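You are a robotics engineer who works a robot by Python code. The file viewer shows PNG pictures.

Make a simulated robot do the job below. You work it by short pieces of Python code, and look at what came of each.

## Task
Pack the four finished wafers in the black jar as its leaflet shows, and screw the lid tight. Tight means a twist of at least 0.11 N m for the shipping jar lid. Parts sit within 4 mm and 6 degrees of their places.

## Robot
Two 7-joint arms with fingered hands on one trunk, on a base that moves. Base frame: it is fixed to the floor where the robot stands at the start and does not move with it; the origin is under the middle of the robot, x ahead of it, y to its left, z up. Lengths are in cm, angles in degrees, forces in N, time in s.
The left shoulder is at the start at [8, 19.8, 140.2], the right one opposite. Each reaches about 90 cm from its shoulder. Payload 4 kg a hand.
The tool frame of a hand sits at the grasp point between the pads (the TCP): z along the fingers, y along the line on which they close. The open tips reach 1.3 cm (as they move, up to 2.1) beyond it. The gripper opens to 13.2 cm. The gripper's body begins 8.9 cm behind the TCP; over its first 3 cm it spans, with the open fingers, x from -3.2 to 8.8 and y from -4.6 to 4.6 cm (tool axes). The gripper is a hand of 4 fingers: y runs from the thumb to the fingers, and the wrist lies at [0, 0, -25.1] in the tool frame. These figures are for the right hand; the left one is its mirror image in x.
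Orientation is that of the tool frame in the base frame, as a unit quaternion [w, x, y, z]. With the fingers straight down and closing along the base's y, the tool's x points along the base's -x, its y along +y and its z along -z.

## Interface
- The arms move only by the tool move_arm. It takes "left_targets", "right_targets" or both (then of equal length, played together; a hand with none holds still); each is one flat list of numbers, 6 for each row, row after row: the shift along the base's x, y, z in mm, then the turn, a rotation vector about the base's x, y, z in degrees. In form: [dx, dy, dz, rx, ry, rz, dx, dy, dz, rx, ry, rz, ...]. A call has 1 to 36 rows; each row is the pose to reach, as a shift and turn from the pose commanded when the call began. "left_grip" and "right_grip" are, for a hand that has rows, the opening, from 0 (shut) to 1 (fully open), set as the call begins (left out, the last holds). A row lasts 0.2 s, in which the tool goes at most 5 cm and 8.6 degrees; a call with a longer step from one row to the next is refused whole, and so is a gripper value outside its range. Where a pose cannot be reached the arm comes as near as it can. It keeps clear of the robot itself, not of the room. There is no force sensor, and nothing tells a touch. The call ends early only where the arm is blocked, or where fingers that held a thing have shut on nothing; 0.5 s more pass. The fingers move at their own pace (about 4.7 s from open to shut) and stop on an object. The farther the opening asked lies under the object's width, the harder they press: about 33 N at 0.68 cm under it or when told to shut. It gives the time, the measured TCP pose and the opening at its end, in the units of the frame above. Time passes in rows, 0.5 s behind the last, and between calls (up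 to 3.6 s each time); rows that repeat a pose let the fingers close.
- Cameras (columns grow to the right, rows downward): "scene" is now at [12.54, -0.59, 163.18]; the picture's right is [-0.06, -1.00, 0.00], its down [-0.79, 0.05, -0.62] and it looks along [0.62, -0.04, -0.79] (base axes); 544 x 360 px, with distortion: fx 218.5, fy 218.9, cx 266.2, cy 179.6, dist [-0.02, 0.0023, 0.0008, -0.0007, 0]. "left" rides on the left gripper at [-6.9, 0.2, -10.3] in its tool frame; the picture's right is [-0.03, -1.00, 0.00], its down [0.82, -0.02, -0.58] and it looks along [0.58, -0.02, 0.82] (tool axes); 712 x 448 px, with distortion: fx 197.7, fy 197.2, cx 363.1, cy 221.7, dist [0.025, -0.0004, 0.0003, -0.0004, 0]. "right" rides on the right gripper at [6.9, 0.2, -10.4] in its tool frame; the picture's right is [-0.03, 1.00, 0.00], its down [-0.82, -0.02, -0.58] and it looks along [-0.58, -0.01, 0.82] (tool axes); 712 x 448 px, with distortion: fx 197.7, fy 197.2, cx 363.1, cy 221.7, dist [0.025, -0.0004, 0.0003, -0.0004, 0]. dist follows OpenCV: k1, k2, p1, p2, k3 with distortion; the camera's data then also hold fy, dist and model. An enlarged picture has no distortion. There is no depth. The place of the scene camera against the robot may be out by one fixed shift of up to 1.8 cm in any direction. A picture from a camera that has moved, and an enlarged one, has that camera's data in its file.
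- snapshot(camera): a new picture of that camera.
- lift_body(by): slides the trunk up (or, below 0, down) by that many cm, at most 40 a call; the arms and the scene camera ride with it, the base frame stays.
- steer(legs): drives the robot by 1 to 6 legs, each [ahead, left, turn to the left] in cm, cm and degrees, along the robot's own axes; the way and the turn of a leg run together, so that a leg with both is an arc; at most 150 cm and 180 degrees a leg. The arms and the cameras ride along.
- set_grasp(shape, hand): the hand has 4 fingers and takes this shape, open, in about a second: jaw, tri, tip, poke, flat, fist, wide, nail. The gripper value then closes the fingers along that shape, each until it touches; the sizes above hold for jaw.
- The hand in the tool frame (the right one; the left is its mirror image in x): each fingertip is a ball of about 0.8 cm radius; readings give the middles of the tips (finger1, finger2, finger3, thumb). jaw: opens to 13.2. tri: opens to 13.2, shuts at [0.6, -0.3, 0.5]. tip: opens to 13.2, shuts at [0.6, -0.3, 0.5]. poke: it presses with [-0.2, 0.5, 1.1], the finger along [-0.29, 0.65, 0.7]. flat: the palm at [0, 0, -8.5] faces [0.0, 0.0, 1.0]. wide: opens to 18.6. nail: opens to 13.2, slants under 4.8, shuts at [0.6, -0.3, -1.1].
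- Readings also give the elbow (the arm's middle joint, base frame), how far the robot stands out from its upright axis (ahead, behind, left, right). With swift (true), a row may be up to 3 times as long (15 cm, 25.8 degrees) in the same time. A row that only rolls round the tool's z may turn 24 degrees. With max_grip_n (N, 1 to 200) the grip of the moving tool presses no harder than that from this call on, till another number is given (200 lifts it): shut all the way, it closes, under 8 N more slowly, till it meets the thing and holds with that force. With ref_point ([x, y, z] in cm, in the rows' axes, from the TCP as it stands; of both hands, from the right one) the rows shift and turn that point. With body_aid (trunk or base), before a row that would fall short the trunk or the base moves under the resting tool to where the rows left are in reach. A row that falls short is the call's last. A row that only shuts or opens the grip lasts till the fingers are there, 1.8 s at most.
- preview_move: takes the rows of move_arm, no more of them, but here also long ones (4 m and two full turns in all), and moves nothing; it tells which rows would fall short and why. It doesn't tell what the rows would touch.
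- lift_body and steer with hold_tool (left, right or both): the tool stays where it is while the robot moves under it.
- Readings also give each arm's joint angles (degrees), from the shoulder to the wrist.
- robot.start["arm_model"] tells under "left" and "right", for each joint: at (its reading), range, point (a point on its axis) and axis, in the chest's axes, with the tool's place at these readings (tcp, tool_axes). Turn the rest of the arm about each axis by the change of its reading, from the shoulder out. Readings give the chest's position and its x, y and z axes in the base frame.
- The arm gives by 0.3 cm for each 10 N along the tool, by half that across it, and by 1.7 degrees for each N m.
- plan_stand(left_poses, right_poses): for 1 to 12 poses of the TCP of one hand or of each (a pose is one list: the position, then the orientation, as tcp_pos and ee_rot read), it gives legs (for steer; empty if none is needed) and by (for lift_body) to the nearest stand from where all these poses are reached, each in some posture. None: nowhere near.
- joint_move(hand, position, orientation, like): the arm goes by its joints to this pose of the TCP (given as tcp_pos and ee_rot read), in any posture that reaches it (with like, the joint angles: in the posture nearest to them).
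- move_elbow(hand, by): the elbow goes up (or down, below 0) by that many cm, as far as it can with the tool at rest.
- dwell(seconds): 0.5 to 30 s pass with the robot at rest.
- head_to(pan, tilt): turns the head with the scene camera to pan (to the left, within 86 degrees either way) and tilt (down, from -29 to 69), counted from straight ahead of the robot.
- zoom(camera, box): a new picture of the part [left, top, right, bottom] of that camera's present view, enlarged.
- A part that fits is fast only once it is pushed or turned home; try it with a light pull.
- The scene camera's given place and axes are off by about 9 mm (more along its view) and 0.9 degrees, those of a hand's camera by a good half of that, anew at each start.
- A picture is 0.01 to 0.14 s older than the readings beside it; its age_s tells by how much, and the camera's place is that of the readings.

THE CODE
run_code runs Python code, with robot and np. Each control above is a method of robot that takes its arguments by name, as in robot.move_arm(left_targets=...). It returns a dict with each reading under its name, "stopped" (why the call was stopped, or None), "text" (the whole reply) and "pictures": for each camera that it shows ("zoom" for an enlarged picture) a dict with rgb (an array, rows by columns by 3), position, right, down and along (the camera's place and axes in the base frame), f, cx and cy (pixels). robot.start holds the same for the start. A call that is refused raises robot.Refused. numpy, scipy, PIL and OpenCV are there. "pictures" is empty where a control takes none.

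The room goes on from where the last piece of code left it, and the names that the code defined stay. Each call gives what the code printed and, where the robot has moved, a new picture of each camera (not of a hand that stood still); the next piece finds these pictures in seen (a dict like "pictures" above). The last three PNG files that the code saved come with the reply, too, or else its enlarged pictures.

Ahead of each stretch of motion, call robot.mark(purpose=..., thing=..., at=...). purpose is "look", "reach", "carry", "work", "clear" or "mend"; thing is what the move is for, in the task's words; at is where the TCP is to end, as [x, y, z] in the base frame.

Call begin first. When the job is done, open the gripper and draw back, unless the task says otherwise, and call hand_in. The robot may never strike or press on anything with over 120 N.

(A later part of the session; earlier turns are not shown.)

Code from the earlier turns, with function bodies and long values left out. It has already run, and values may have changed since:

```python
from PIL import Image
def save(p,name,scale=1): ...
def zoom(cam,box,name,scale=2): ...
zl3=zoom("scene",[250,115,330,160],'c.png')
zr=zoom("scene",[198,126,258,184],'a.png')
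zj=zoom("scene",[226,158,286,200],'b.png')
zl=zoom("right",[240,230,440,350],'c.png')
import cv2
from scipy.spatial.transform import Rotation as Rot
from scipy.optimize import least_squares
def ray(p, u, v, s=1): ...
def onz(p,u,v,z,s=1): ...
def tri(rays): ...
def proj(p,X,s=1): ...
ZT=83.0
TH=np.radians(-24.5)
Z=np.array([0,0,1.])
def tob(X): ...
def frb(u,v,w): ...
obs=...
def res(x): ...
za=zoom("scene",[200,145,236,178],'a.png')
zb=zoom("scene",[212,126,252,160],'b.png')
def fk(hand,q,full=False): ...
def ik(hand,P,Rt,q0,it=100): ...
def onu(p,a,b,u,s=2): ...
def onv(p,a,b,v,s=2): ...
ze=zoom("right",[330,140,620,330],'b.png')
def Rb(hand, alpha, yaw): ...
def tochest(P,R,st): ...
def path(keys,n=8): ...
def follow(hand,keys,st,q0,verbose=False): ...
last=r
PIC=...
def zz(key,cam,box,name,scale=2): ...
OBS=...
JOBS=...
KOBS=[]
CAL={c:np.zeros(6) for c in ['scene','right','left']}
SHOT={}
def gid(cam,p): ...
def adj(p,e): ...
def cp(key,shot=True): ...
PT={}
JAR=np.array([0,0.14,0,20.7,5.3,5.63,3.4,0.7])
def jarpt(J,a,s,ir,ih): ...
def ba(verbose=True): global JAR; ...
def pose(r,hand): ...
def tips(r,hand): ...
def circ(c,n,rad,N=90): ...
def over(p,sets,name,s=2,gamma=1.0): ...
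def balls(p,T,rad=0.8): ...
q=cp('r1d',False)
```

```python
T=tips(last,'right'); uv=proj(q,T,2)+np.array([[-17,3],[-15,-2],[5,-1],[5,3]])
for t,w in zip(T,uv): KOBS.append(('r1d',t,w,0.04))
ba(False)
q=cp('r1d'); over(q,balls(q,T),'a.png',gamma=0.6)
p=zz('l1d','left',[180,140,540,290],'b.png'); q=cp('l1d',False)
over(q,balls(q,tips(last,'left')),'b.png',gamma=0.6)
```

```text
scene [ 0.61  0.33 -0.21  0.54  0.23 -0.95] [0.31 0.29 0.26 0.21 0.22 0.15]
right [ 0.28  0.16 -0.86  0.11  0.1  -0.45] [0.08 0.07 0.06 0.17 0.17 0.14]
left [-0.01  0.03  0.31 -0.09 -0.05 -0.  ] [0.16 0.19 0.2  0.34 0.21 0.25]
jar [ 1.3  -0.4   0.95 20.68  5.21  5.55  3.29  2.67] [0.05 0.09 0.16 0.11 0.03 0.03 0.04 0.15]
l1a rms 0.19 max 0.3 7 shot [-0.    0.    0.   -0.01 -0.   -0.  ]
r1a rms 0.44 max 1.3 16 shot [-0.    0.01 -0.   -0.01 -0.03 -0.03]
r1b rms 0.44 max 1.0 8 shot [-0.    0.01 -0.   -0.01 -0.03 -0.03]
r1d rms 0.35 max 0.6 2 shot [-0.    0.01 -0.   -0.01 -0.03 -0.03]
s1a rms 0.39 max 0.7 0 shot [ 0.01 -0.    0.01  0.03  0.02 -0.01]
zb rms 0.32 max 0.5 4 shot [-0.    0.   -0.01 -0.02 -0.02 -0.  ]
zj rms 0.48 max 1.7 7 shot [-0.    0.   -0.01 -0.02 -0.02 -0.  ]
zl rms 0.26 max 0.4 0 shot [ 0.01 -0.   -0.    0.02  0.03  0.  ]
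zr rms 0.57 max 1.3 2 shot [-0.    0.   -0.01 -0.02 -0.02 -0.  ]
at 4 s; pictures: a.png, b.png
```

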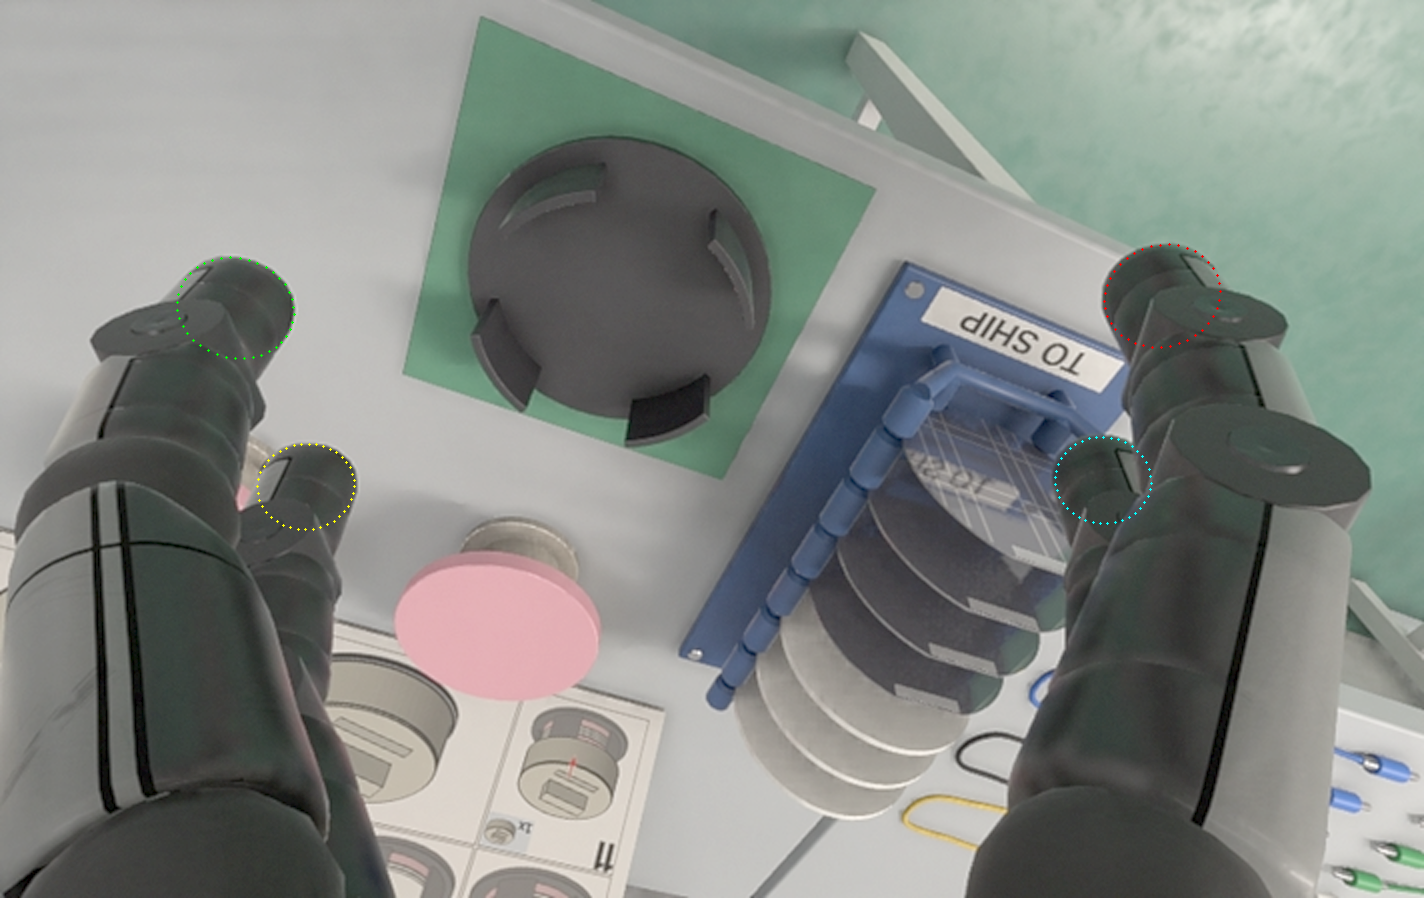

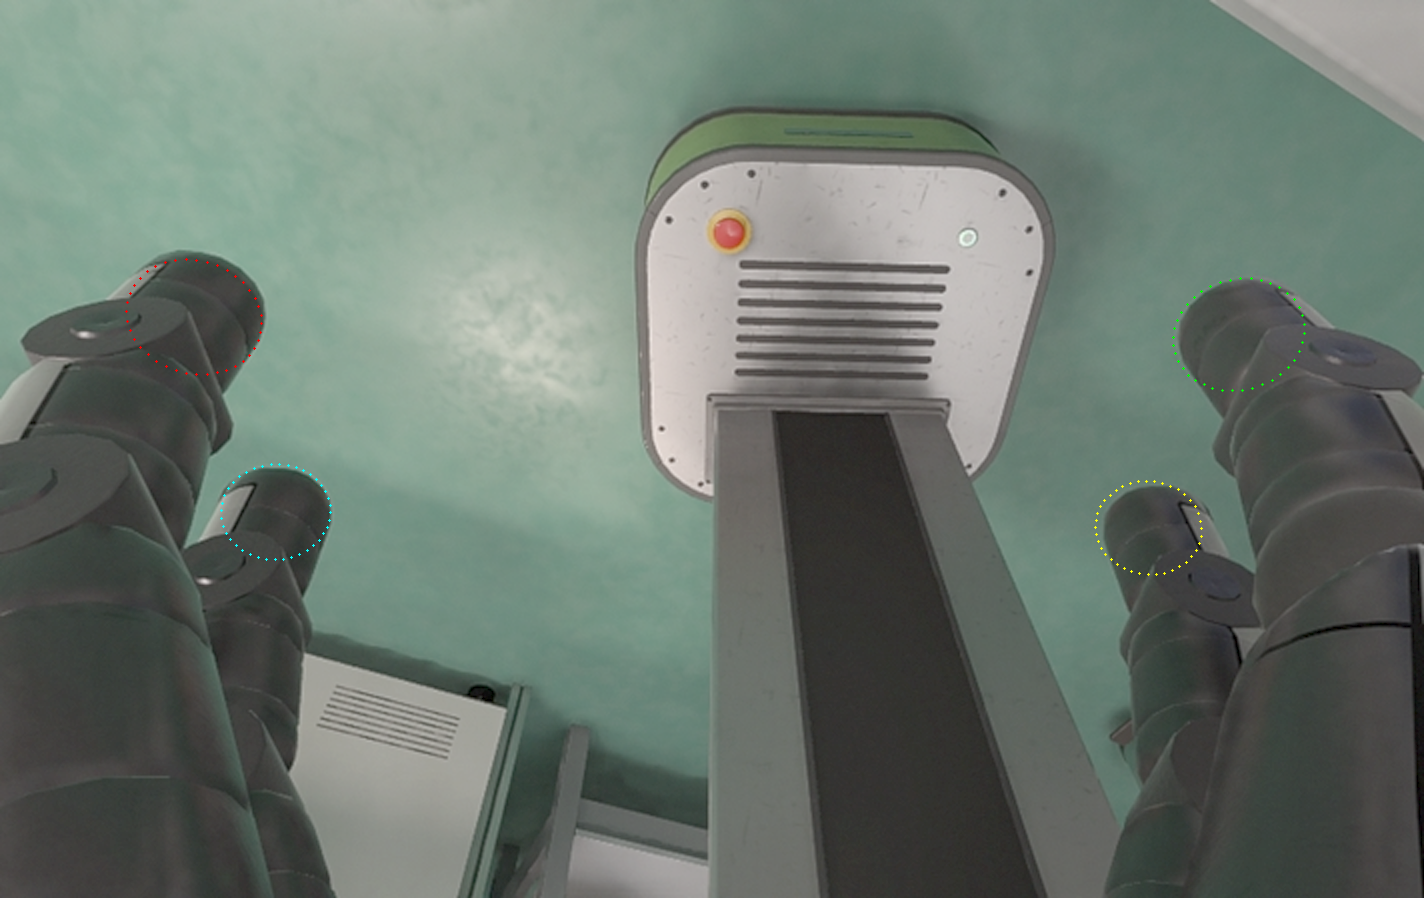

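```python
T=tips(last,'left'); uv=proj(q,T,2)+np.array([[1,-8],[0,2],[8,5],[4,1]])
for t,w in zip(T,uv): KOBS.append(('l1d',t,w,0.05))
ba(False)
O=frb(JAR[0],JAR[1],0); dz=85.0-ZT; ZT=85.0; O[2]=ZT; TH=TH+np.radians(1.0); V=np.array([np.cos(TH),np.sin(TH),0]); U=np.array([np.sin(TH),-np.cos(TH),0])
B=np.stack([U,V,Z],1)
JAR[:3]=0; JAR[7]-=dz
ba(True); print(O)
def fitcirc(ob,c0,n0,rad=None,freeN=False):
    # ob: list of (key,[(u,v)..]); bench frame
    n0=np.array(n0,float)
    a=np.cross(n0,[0.3,0.5,0.81]);a/=np.linalg.norm(a);b=np.cross(n0,a)
    def un(x):
        n=n0+(x[4]*a+x[5]*b if freeN else 0); return x[:3],(rad or x[3]),n/np.linalg.norm(n)
    def f(x):
        c,rr,n=un(x); r=[]
        for k,pts in ob:
            q=cp(k) if isinstance(k,str) else k
            C=proj(q,circ(frb(*c),B@n,rr,720),2)
            for w in pts:
                i=np.argmin(np.linalg.norm(C-w,axis=1)); t=C[(i+1)%720]-C[i-1]; t/=np.linalg.norm(t); d=w-C[i]; r.append(t[0]*d[1]-t[1]*d[0])
        return r
    s=least_squares(f,list(c0)+[5,0,0],diff_step=None,x_scale=[1,1,1,1,.1,.1]); c,rr,n=un(s.x)
    return c,rr,n,np.sqrt(np.mean(s.fun**2))
fo=[('zl3',[(92,472),(368,478),(230,380),(230,570)]),('r1c',[(308,512),(560,344),(650,748),(912,570),(800,412),(400,668),(380,386),(850,692)])]
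print(fitcirc(fo,(0,16,6),(0,0,1)))
```

```text
scene [ 0.65  0.33 -0.32  0.54  0.19 -0.97] [0.3  0.28 0.2  0.2  0.21 0.14]
right [ 0.27  0.16 -0.85  0.13  0.1  -0.48] [0.07 0.07 0.06 0.16 0.16 0.13]
left [-0.08  0.05  0.38  0.05  0.02 -0.03] [0.07 0.08 0.07 0.24 0.14 0.15]
jar [ 1.29 -0.36  0.98 20.68  5.22  5.56  3.3   2.6 ] [0.05 0.08 0.15 0.11 0.02 0.02 0.04 0.13]
l1a rms 0.21 max 0.4 1 shot [-0.  0.  0.  0.  0. -0.]
l1d rms 0.96 max 2.0 0 shot [-0.  0.  0.  0.  0. -0.]
r1a rms 0.44 max 1.3 16 shot [ 0.    0.01 -0.01 -0.02 -0.   -0.03]
r1b rms 0.44 max 1.0 8 shot [ 0.    0.01 -0.01 -0.02 -0.   -0.03]
r1d rms 0.4 max 0.7 2 shot [ 0.    0.01 -0.01 -0.02 -0.   -0.03]
s1a rms 0.39 max 0.8 0 shot [ 0.   -0.01  0.01  0.04  0.   -0.01]
zb rms 0.33 max 0.5 4 shot [-0.    0.01 -0.01 -0.03 -0.   -0.01]
zj rms 0.48 max 1.6 7 shot [-0.    0.01 -0.01 -0.03 -0.   -0.01]
zl rms 0.21 max 0.3 0 shot [ 0.   -0.01  0.    0.03  0.01  0.  ]
zr rms 0.57 max 1.3 2 shot [-0.    0.01 -0.01 -0.03 -0.   -0.01]
scene [ 0.65  0.33 -0.32  0.54  0.19 -0.97] [0.3  0.28 0.2  0.2  0.21 0.14]
right [ 0.27  0.16 -0.85  0.13  0.1  -0.48] [0.07 0.07 0.06 0.16 0.16 0.13]
left [-0.08  0.05  0.38  0.05  0.02 -0.03] [0.07 0.08 0.07 0.24 0.14 0.15]
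jar [-0.    0.   -0.02 20.68  5.22  5.56  3.3   0.6 ] [0.05 0.08 0.15 0.11 0.02 0.02 0.04 0.13]
Lfl [-21.72  -4.     0.75] [0.06 0.05 0.09]
Lfr [-12.31  -4.01   0.75] [0.06 0.06 0.09]
Lnl [-21.71  -5.73   0.74] [0.06 0.05 0.09]
Lnr [-12.26  -5.71   0.74] [0.06 0.06 0.09]
Mfl [-7.97  7.94 -0.05] [0.1  0.07 0.09]
Mfr [ 8.03  7.9  -0.05] [0.1  0.09 0.09]
Mnl [-7.98 -8.06 -0.05] [0.06 0.05 0.09]
Mnr [ 8.03 -8.04 -0.05] [0.07 0.07 0.09]
Sfr [-11.22  19.82   1.05] [0.81 0.09 0.7 ]
Snl [-22.75  -5.17   0.94] [0.06 0.06 0.11]
Snr [-11.31  -5.13   0.87] [0.06 0.05 0.09]
W1l [-18.46  -1.17  10.63] [0.17 0.07 0.19]
W1r [-15.49  -1.12  10.64] [0.13 0.06 0.14]
W2l [-18.5    1.8   10.57] [0.14 0.07 0.15]
W2r [-15.5    1.78  10.62] [0.15 0.06 0.15]
W3l [-18.54   4.64  10.57] [0.15 0.07 0.15]
W3r [-15.56   4.66  10.54] [0.17 0.07 0.16]
W4l [-18.42   7.19  10.77] [0.17 0.07 0.16]
W4r [-15.47   7.26  10.67] [0.18 0.07 0.17]
l1a rms 0.21 max 0.4 1 shot [-0.  0.  0.  0.  0. -0.]
l1d rms 0.96 max 2.0 0 shot [-0.  0.  0.  0.  0. -0.]
r1a rms 0.44 max 1.3 16 shot [ 0.    0.01 -0.01 -0.02 -0.   -0.03]
r1b rms 0.44 max 1.0 8 shot [ 0.    0.01 -0.01 -0.02 -0.   -0.03]
r1d rms 0.4 max 0.7 2 shot [ 0.    0.01 -0.01 -0.02 -0.   -0.03]
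s1a rms 0.39 max 0.8 0 shot [ 0.   -0.01  0.01  0.04  0.   -0.01]
zb rms 0.33 max 0.5 4 shot [-0.    0.01 -0.01 -0.03 -0.   -0.01]
zj rms 0.48 max 1.6 7 shot [-0.    0.01 -0.01 -0.03 -0.   -0.01]
zl rms 0.21 max 0.3 0 shot [ 0.   -0.01  0.    0.03  0.01  0.  ]
zr rms 0.57 max 1.3 2 shot [-0.    0.01 -0.01 -0.03 -0.   -0.01]
[75.02  0.46 85.  ]
(array([ 0.02, 17.46,  5.33]), np.float64(4.949858201516707), array([0., 0., 1.]), np.float64(1.1627916008882626))
at 4 s; pictures: none, as the robot has not moved
```

```python
print('leaflet foot',tob(onz(cp('r1c'),1110,772,ZT,2)),tob(onz(cp('r1c'),130,505,ZT,2)))
print('foam2',fitcirc([('zl3',[(491,580),(775,586),(632,483),(632,683)]),('zl',[(665,775),(921,785),(793,726)])],(15,17,5.3),(0,0,1),4.95))
from scipy.spatial.transform import Slerp
from scipy.ndimage import gaussian_filter1d
CMD={h:pose(last,h) for h in ['left','right']}
def W(hand,u,v,w,alpha,yaw,off=(0,0,0)):
    # world TCP pose such that tool point off is at bench (u,v,w)
    R=B@Rb(hand,alpha,yaw); return frb(u,v,w)-R@np.array(off,float),R
def mkpath(hand,keys,smooth=0.7):
    # keys: list of (pose, cm per row); returns row poses with rounded corners and soft ends
    Ps=[CMD[hand][0]]+[k[0][0] for k in keys]; Rs=Rot.from_matrix([CMD[hand][1]]+[k[0][1] for k in keys]); t=[0]
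    for i,k in enumerate(keys):
        t.append(t[-1]+max(np.linalg.norm(Ps[i+1]-Ps[i])/k[1],np.degrees((Rs[i+1]*Rs[i].inv()).magnitude())/(k[2] if len(k)>2 else 8.0),1e-3))
    pad=2*smooth; n=int(np.ceil(t[-1]+2*pad)); tt=np.linspace(-pad-2,t[-1]+pad+2,600); tc=np.clip(tt,0,t[-1])
    P=np.stack([np.interp(tc,t,np.array(Ps)[:,i]) for i in range(3)],1); Q=Slerp(t,Rs)(tc).as_quat()
    for i in range(1,len(Q)):
        if Q[i]@Q[i-1]<0: Q[i]*=-1
    if smooth>0:
        sg=smooth/(tt[1]-tt[0]); P=gaussian_filter1d(P,sg,axis=0,mode='nearest',truncate=2); Q=gaussian_filter1d(Q,sg,axis=0,mode='nearest',truncate=2)
    ts=np.linspace(-pad,t[-1]+pad,n+1)[1:]
    out=[(np.array([np.interp(s,tt,P[:,i]) for i in range(3)]),Rot.from_quat([np.interp(s,tt,Q[:,i]) for i in range(4)]).as_matrix()) for s in ts]
    out[-1]=keys[-1][0]; return out
def rows(hand,ps):
    P0,R0=CMD[hand]; return [float(x) for P,R in ps for x in np.r_[(P-P0)*10,Rot.from_matrix(R@R0.T).as_rotvec(degrees=True)]]
def prev(right=None,left=None):
    kw={}; n=max(len(right or []),len(left or []))
    for h,ps in (('right',right),('left',left)):
        if ps: kw[h+'_targets']=rows(h,list(ps)+[ps[-1]]*(n-len(ps)))
    r=robot.preview_move(**kw); print(n,'rows:',r['text']); return r
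LOG=[]
def go(right=None,left=None,**kw):
    global last
    n=max(len(right or []),len(left or []))
    for h,ps in (('right',right),('left',left)):
        if ps: kw[h+'_targets']=rows(h,list(ps)+[ps[-1]]*(n-len(ps)))
    r=robot.move_arm(**kw); last=r; LOG.append(r)
    print(n,'rows; t',r['time_s'],'stopped',r['stopped'])
    for h,ps in (('right',right),('left',left)):
        if ps:
            P,R=pose(r,h); CMD[h]=ps[-1] if not r['stopped'] else (P,R)
            print(' ',h,'bench',tob(P),'err',B.T@(P-ps[-1][0]),B.T@Rot.from_matrix(R@ps[-1][1].T).as_rotvec(degrees=True),'w',r[h+'_gripper_width'],'\n   tips',r[h+'_fingertips'],'\n   q',r[h+'_joint angles'])
    if r['stopped']: print(r['text']); raise RuntimeError('stopped')
    return r
pr=mkpath('right',[(W('right',0,14,13,90,-138,(1.7,0,0.5)),3),(W('right',0,17.46,8.5,90,-135,(1.7,0,0.5)),2)])
pl=mkpath('left',[(W('left',-42,-5,16,112,105),2.5)])
prev(pr,pl);
```

```text
leaflet foot [-11.75  26.52   0.  ] [ 8.8  26.17  0.  ]
foam2 (array([15.04, 17.41,  5.37]), 4.95, array([0., 0., 1.]), np.float64(0.570923062078511))
14 rows: every row is in reach
left fingertips at the last pose, as now bent (base frame): [[80.0, 43.5, 99.9], [79.5, 40.2, 101.2], [94.2, 38.0, 101.2], [94.7, 41.3, 99.9]]
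right fingertips at the last pose, as now bent (base frame): [[88.1, 0.4, 93.5], [91.5, 1.7, 93.5], [96.9, -12.0, 93.5], [93.6, -13.4, 93.5]]
at 4 s; pictures: scene
```

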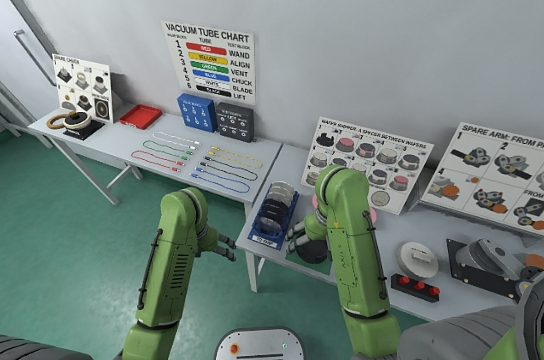

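```python
robot.mark(purpose="reach",thing="foam pad",at=[float(x) for x in W('right',0,17.46,4.9,90,-135,(1.7,0,0.5))[0]])
r=go(pr,pl,right_grip=0.89)
```

```text
14 rows; t 7.8 stopped None
  right bench [-1.24 18.41  9.08] err [-0.04 -0.25  0.08] [ 0.03 -0.25 -0.07] w 11.61 
   tips [[1.73, 6.68, 0.51], [-1.79, 6.73, 0.49], [-1.76, -6.75, 0.44], [1.75, -6.73, 0.48]] 
   q [8.1, 16.9, 43.0, 38.0, 138.5, 120.9, 19.4]
  left bench [-42.    -5.1   16.04] err [ 0.   -0.1   0.04] [0.19 0.09 0.2 ] w 13.21 
   tips [[-1.71, 7.46, 0.51], [1.81, 7.38, 0.54], [1.8, -7.38, 0.57], [-1.8, -7.47, 0.56]] 
   q [11.0, 12.3, 39.0, 61.4, 129.2, 164.0, -83.6]
at 8 s; pictures: scene, right, left
```

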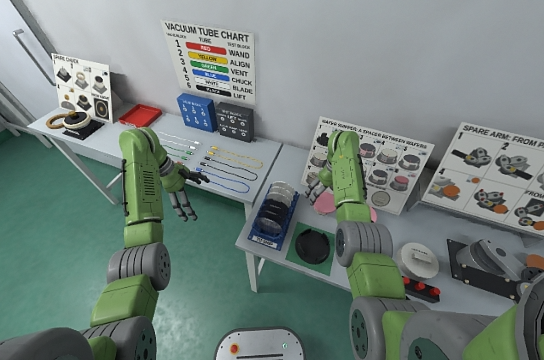

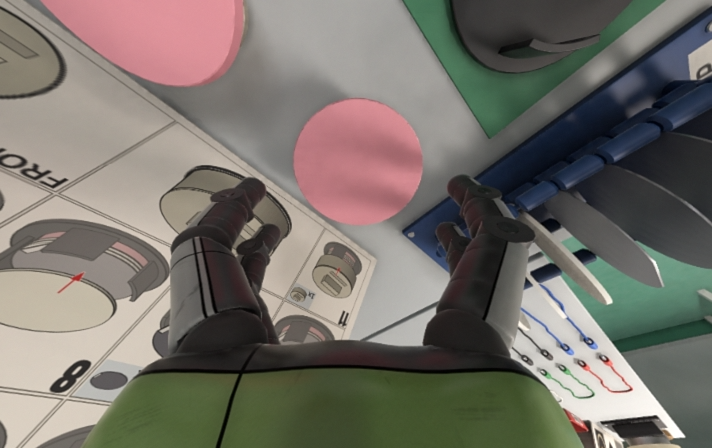

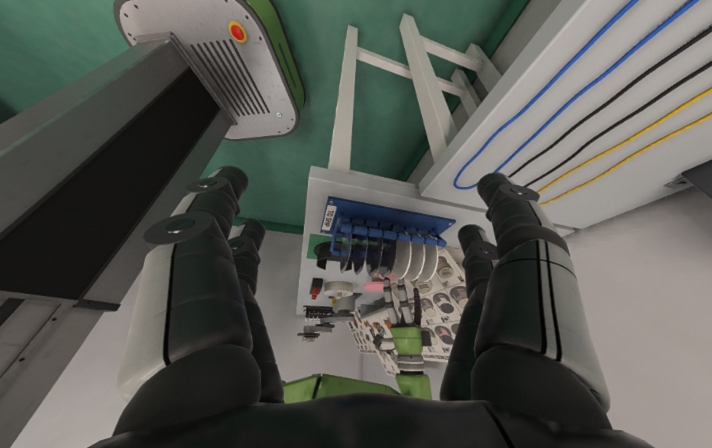

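```python
p=zz('r2a','right',[220,80,510,265],'a.png'); q=cp('r2a',False)
over(q,balls(q,tips(last,'right'))+[circ(frb(0.02,17.46,5.33),Z,4.95),[PT['Mfl']]],'a.png',gamma=0.7)
zz('l2a','left',[310,190,465,290],'b.png')
zz('s2a','scene',[280,215,345,280],'c.png')
```

```text
at 8 s; pictures: a.png, b.png, c.png
```

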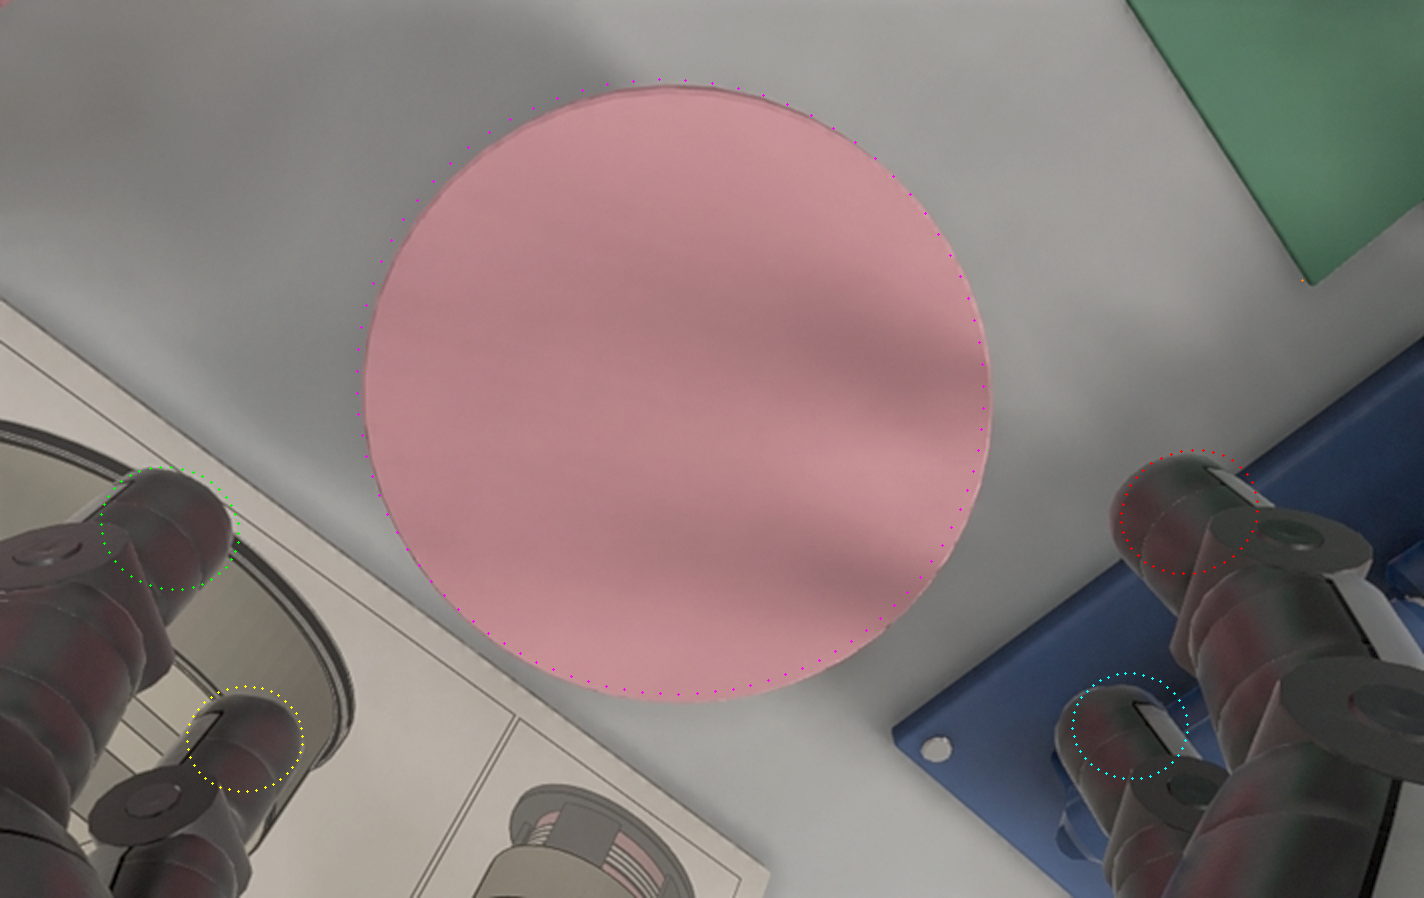

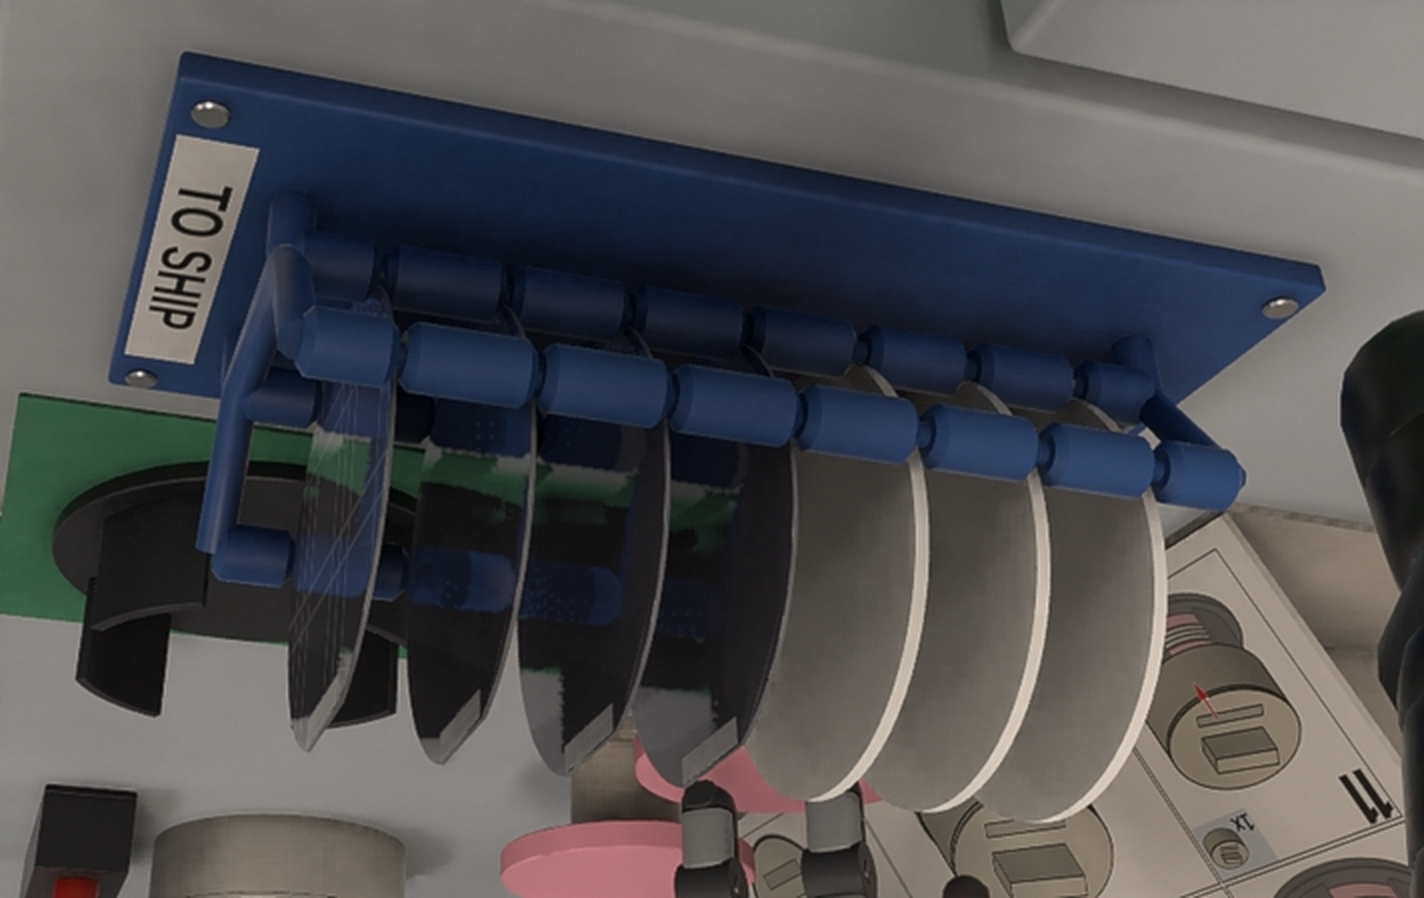

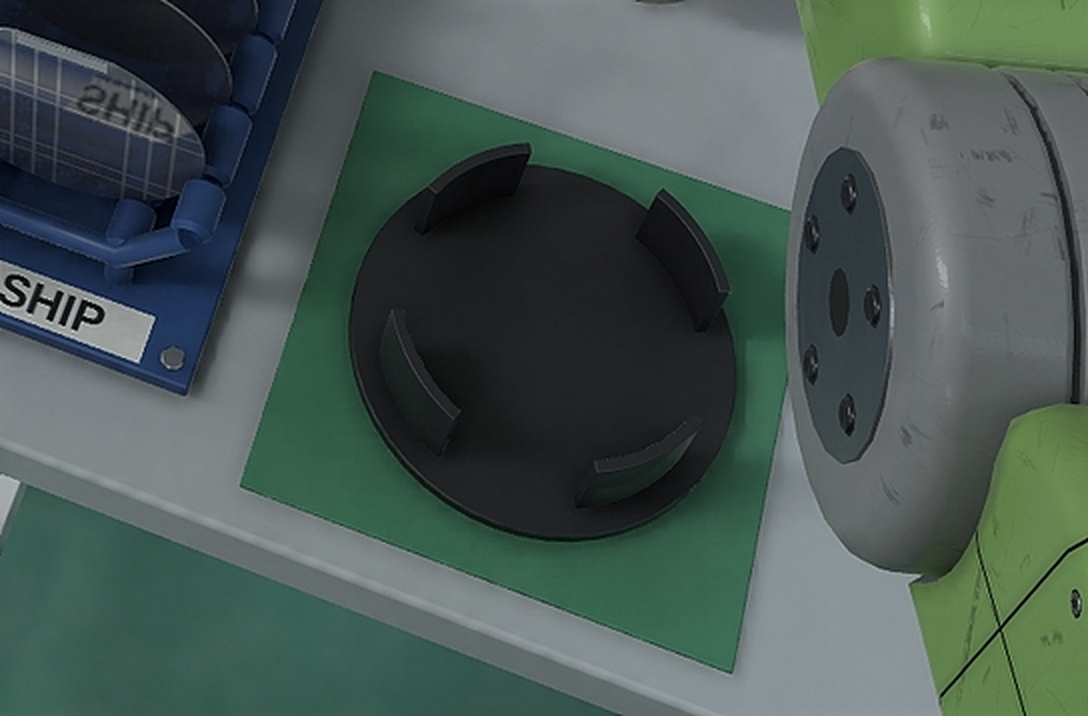

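```python
OBS['r2a']=dict(Mfl=(1312,286),Sfr=(936,748))
OBS['l2a']=dict(Lnl=(177,135),Lfl=(259,149),Lnr=(125,354),Lfr=(193,364),Snl=(210,115),Snr=(140,379),Mnl=(20,394),W2l=(480,689),W2r=(440,738),W3l=(611,705),W3r=(564,750),W4l=(735,717),W4r=(683,762))
OBS['s2a']=dict(Mfl=(373,71),Mnl=(240,485),Mnr=(732,673),Lfr=(154,315),Lnr=(139,362),Snr=(172,357))
OBS['r1c']=dict(Sfr=(1200,614),Mfl=(1281,91))
JOBS['s2a']=[(135,1,0,0,424,235),(135,-1,0,0,515,194),(135,-1,1,1,528,143),(45,1,0,0,637,236),(45,1,1,1,664,189),(45,-1,1,1,730,291),(45,-1,0,0,697,331),(-45,-1,1,0,577,507),(-45,-1,1,1,597,473),(-45,-1,0,1,595,461),(-135,1,1,0,438,455),(-135,1,1,1,455,421),(-135,1,0,1,461,412),(-135,-1,1,1,392,310),(-135,-1,0,1,403,309)]
T=tips(last,'right'); uv=proj(q,T,2)+np.array([[-10,5],[-17,11],[-2,8],[-6,2]])
P,R=pose(last,'right'); Tn=P+np.array([[1.8,6.65,.5],[-1.8,6.65,.5],[-1.8,-6.65,.5],[1.8,-6.65,.5]])@R.T
for t,w in zip(Tn,uv): KOBS.append(('r2a',t,w,0.06))
ba(True)
fo.append(('r2a',[(365,385),(680,95),(991,395),(680,702),(900,613),(450,610)]))
print(fitcirc(fo,(0,17,5.3),(0,0,1)))
print(fitcirc(fo[-1:],(0,17,5.3),(0,0,1),4.95))
zz('r2b','right',[480,40,712,320],'a.png')
zz('l2b','left',[360,265,450,375],'b.png')
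```

```text
scene [ 0.88  0.12 -0.09  0.36 -0.05 -1.04] [0.21 0.2  0.13 0.14 0.15 0.11]
right [ 0.22  0.13 -0.85  0.17  0.43 -0.54] [0.06 0.05 0.05 0.12 0.14 0.11]
left [-0.05 -0.03  0.45 -0.44  0.23 -0.06] [0.06 0.07 0.06 0.13 0.11 0.12]
jar [-0.07 -0.17  0.18 20.66  5.18  5.52  3.29  0.78] [0.04 0.05 0.13 0.1  0.02 0.02 0.04 0.09]
Lfl [-21.76  -4.18   0.85] [0.04 0.04 0.06]
Lfr [-12.4   -4.15   0.84] [0.04 0.04 0.06]
Lnl [-21.74  -5.89   0.84] [0.04 0.04 0.06]
Lnr [-12.34  -5.84   0.83] [0.04 0.04 0.06]
Mfl [-8.08  7.72  0.09] [0.05 0.04 0.06]
Mfr [7.87 7.73 0.08] [0.07 0.06 0.06]
Mnl [-8.03 -8.18  0.08] [0.04 0.04 0.05]
Mnr [ 7.93 -8.12  0.08] [0.04 0.05 0.06]
Sfr [-11.45  19.81   0.88] [0.09 0.06 0.1 ]
Snl [-22.79  -5.34   1.02] [0.04 0.04 0.07]
Snr [-11.38  -5.27   0.95] [0.04 0.04 0.06]
W1l [-18.5   -1.31  10.71] [0.16 0.06 0.17]
W1r [-15.54  -1.24  10.69] [0.11 0.05 0.12]
W2l [-18.53   1.63  10.67] [0.05 0.04 0.05]
W2r [-15.53   1.61  10.73] [0.05 0.04 0.06]
W3l [-18.53   4.41  10.71] [0.05 0.04 0.06]
W3r [-15.54   4.41  10.73] [0.05 0.04 0.06]
W4l [-18.56   7.12  10.71] [0.05 0.04 0.06]
W4r [-15.56   7.14  10.72] [0.06 0.04 0.06]
l1a rms 0.39 max 0.8 7 shot [-0.05 -0.02 -0.03  0.02 -0.11 -0.  ]
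l1d rms 1.09 max 1.7 0 shot [-0.05 -0.02 -0.03  0.02 -0.11 -0.  ]
l2a rms 0.47 max 1.2 5 shot [ 0.05  0.02  0.04 -0.04  0.13  0.  ]
r1a rms 0.47 max 1.3 16 shot [-0.04  0.04 -0.03  0.02  0.03 -0.01]
r1b rms 0.57 max 1.2 12 shot [-0.04  0.04 -0.03  0.02  0.03 -0.01]
r1c rms 0.34 max 0.5 1 shot [-0.04  0.04 -0.03  0.02  0.03 -0.01]
r1d rms 0.69 max 1.3 2 shot [-0.04  0.04 -0.03  0.02  0.03 -0.01]
r2a rms 0.51 max 1.0 3 shot [ 0.06 -0.07  0.02  0.04  0.04 -0.05]
s1a rms 0.41 max 0.9 13 shot [ 0.    0.    0.   -0.01 -0.    0.01]
s2a rms 0.36 max 0.9 0 shot [-0.    0.    0.   -0.01 -0.01 -0.01]
zb rms 0.47 max 1.2 7 shot [ 0.   -0.01 -0.01  0.02  0.01 -0.01]
zj rms 0.52 max 1.7 7 shot [ 0.   -0.01 -0.01  0.02  0.01 -0.01]
zl rms 0.34 max 0.6 0 shot [-0.01  0.02  0.   -0.05 -0.04  0.03]
zr rms 0.68 max 1.4 2 shot [ 0.   -0.01 -0.01  0.02  0.01 -0.01]
(array([-0.16, 17.37,  5.3 ]), np.float64(4.948853954983805), array([0., 0., 1.]), np.float64(1.9417962295611393))
(array([-0.19, 17.37,  5.34]), 4.95, array([0., 0., 1.]), np.float64(1.7822750838624914))
at 8 s; pictures: a.png, b.png
```

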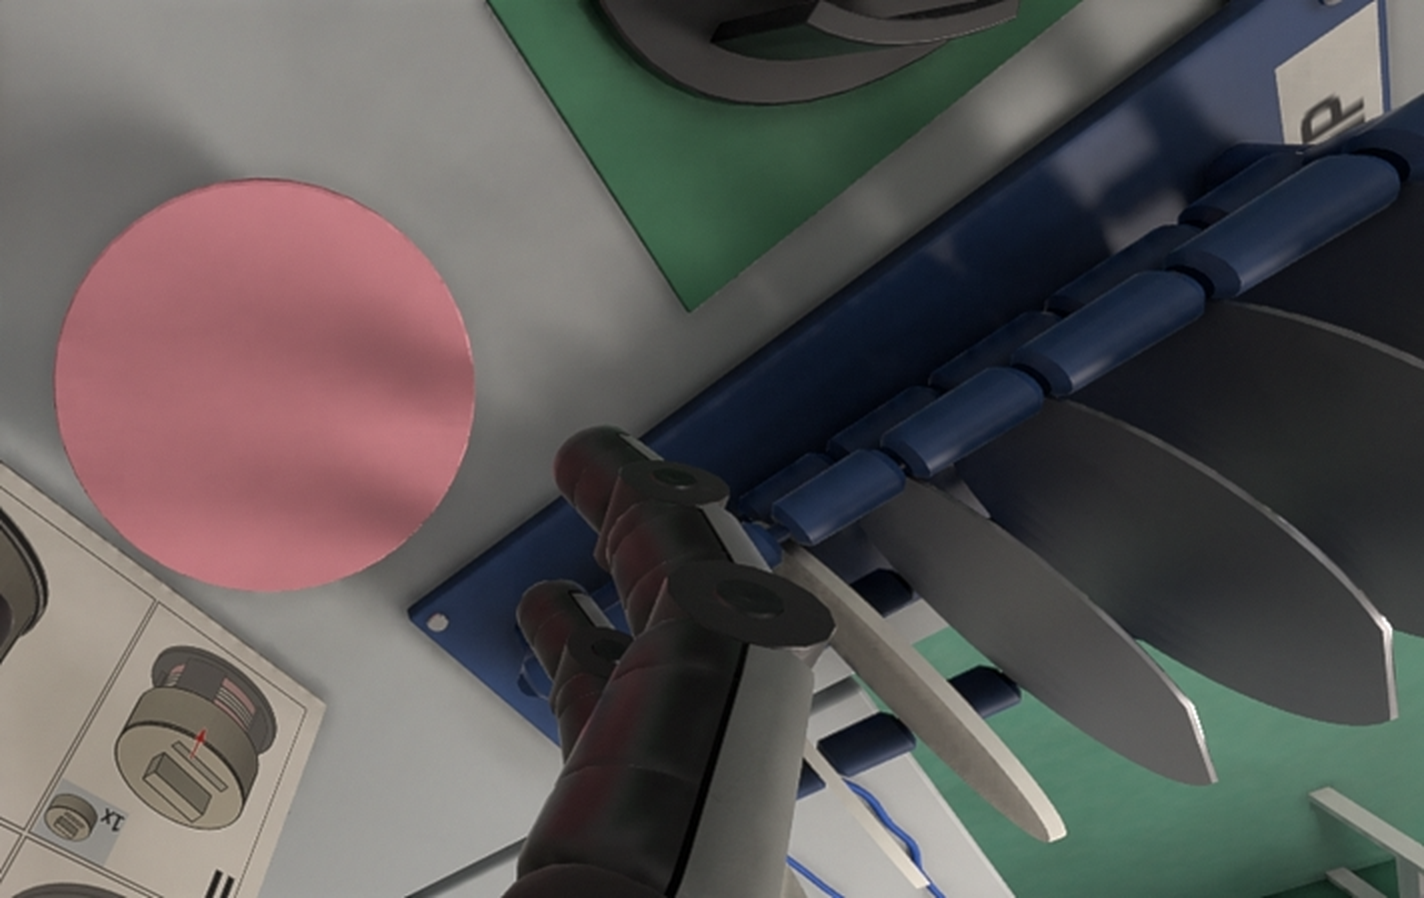

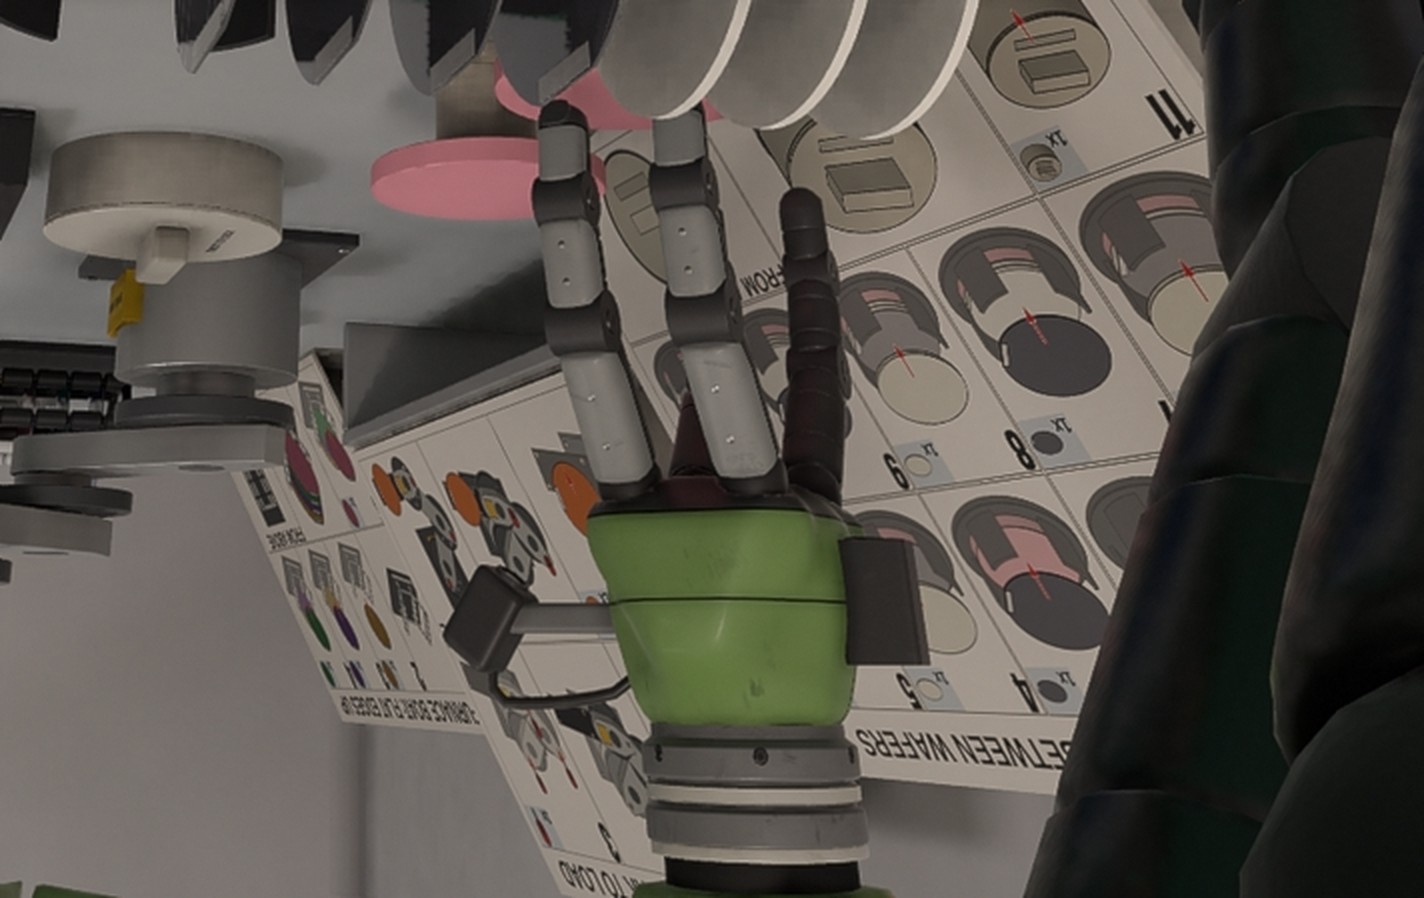

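```python
def rayb(k,u,v):
    o,d=ray(cp(k),u,v,2); return tob(o),B.T@d
rl=[('l2a',470,328,-1),('l2a',465,402,-1),('l2a',860,392,-1),('l2a',857,459,-1),('za',268,312,-1),('za',315,355,-1),
('r1b',686,260,1),('r1b',735,292,1),('r1b',590,420,1),('r1b',630,442,1),('za',700,465,1),('za',768,497,1),('r2b',1100,296,1),('r2b',1130,356,1),('l2a',255,529,1),('l2a',252,585,1)]
def f(x):
    r=[]
    for k,u,v,s in rl:
        o,d=rayb(k,u,v); d2=d[[0,2]]/np.linalg.norm(d[[0,2]]); e=np.array([x[0]+s*x[1],x[2]])-o[[0,2]]
        r.append(abs(d2[0]*e[1]-d2[1]*e[0])-x[3])
    return r
s=least_squares(f,[-17,5.3,5.2,0.7]); print('rail',s.x,s.fun)
D={}
D[1]=[('za',[(305,240),(330,187),(400,153),(650,255),(745,410),(630,518),(500,484),(400,408)]),('l2a',[(394,450),(377,570),(288,680),(296,545)]),('r1b',[(708,340),(760,418),(830,472)]),('s1a',[(364,325),(548,385)])]
D[2]=[('za',[(377,145),(470,61),(720,175),(805,310)]),('l2a',[(535,450),(522,580),(408,670)]),('r1b',[(652,410),(700,490),(770,552),(925,602)])]
D[3]=[('zb',[(151,450),(245,376),(490,485),(557,605)]),('l2a',[(667,480),(655,610),(520,670)]),('r1b',[(604,475),(650,560),(720,622),(904,620),(860,667)]),('r2b',[(1300,318),(1400,357)])]
D[4]=[('zb',[(212,370),(300,298),(540,402),(612,530)]),('l2a',[(796,500),(783,630),(635,720)]),('r1b',[(568,555),(620,640),(680,690),(850,685)]),('r2b',[(1100,413),(1250,497),(1350,585),(1250,700)])]
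D[5]=[('zb',[(270,298),(380,213),(580,297),(671,455)]),('l2a',[(922,540),(890,700),(820,799),(760,765)]),('r1b',[(522,600),(590,720),(720,782),(795,740)]),('r2b',[(1000,530),(1130,635),(1050,710),(920,590)])]
D[6]=[('zb',[(329,215),(440,137),(630,217),(724,380)]),('l2a',[(1045,560),(1010,710),(930,809)]),('r1b',[(485,660),(560,785),(680,833),(745,795)])]
D[7]=[('zb',[(388,135),(500,63),(690,148),(775,305)]),('l2a',[(1162,580),(1125,730),(1040,819)]),('r1b',[(450,715),(520,835),(625,880),(695,845)])]
for i in D: print(i,fitcirc(D[i],(-17,-1.2+2.8*(i-1),6.3),(0,1,0),None,True))
```

```text
rail [-17.1    5.22   5.54   0.7 ] [ 0.03  0.03 -0.   -0.01 -0.06 -0.05  0.05  0.08 -0.13  0.03 -0.    0.1   0.04 -0.05 -0.05 -0.01]
1 (array([-17.02,  -1.2 ,   6.55]), np.float64(5.0216487643783845), array([ 0.  ,  1.  , -0.02]), np.float64(1.907395010878929))
2 (array([-17.06,   1.67,   6.62]), np.float64(4.989072036284978), array([0., 1., 0.]), np.float64(1.15852380895504))
3 (array([-19.54,  11.31,   1.4 ]), np.float64(14.46243602804591), array([0.12, 0.72, 0.68]), np.float64(11.088693907360016))
4 (array([-15.55,   6.75,   6.04]), np.float64(6.258409755277725), array([0.11, 0.97, 0.22]), np.float64(27.339885853584214))
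5 (array([-16.28,   9.46,   6.67]), np.float64(5.680873277959376), array([0.14, 0.98, 0.14]), np.float64(31.317268440668926))
6 (array([-17.18,  13.07,   6.69]), np.float64(4.9121072619728166), array([-0.04,  1.  ,  0.07]), np.float64(2.1377148819054503))
7 (array([-17.15,  15.84,   6.62]), np.float64(4.933290940235225), array([-0.03,  1.  ,  0.06]), np.float64(2.3042330564036053))
at 8 s; pictures: none, as the robot has not moved
```

```python
D[2].append(D[3].pop()); D[3].append(D[4].pop()); D[4].append(D[5].pop())
DF={}
for i in D: DF[i]=fitcirc(D[i],(-17,-1.2+2.8*(i-1),6.5),(0,1,0),None,True); print(i,DF[i])
def sync(hand,g=0.5):
    P,R=pose(last,hand); P0,R0=CMD[hand]
    CMD[hand]=(P0+g*(P-P0),Rot.from_rotvec(g*Rot.from_matrix(R@R0.T).as_rotvec()).as_matrix()@R0)
sync('right',0.7); sync('left')
def mark(purpose,thing,ps): robot.mark(purpose=purpose,thing=thing,at=[round(float(x),1) for x in ps[-1][0]])
OFF=(-2.4,0,0.5)
pr=mkpath('right',[(W('right',-0.17,17.37,7.3,90,-135,OFF),1.5),(W('right',-0.17,17.37,5.05,90,-135,OFF),1.0)])
mark("reach","foam pad",pr)
r=go(pr,right_grip=0.84)
p=zz('r3a','right',[220,100,510,285],'a.png'); q=cp('r3a',False)
over(q,balls(q,tips(last,'right'))+[circ(frb(-0.17,17.37,5.32),Z,4.95),[PT['Mfl']]],'a.png',gamma=0.7)
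```

```text
1 (array([-17.02,  -1.2 ,   6.55]), np.float64(5.0216487494469835), array([ 0.  ,  1.  , -0.02]), np.float64(1.9073950108790687))
2 (array([-17.07,   1.65,   6.56]), np.float64(5.001579832956887), array([ 0.  ,  1.  , -0.01]), np.float64(1.1487962932528024))
3 (array([-17.07,   4.44,   6.58]), np.float64(5.0050249680056735), array([ 0.  ,  1.  , -0.01]), np.float64(1.4138088978567078))
4 (array([-17.12,   7.17,   6.58]), np.float64(4.97773345860532), array([0., 1., 0.]), np.float64(1.3890572870583284))
5 (array([-17.11,  10.14,   6.7 ]), np.float64(4.939980476188022), array([-0.02,  1.  ,  0.04]), np.float64(1.7486329492603008))
6 (array([-17.18,  13.07,   6.69]), np.float64(4.9121072868847975), array([-0.04,  1.  ,  0.07]), np.float64(2.137714881900909))
7 (array([-17.15,  15.84,   6.62]), np.float64(4.933290836704787), array([-0.03,  1.  ,  0.06]), np.float64(2.304233056414408))
8 rows; t 9.7 stopped None
  right bench [ 1.69 15.71  5.5 ] err [ 0.16  0.04 -0.05] [-0.12 -0.22 -0.07] w 10.87 
   tips [[1.74, 6.3, 0.43], [-1.8, 6.29, 0.52], [-1.84, -6.33, 0.52], [1.77, -6.23, 0.5]] 
   q [10.3, 7.9, 44.5, 43.7, 139.9, 118.4, 18.5]
at 10 s; pictures: scene, right, a.png
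```

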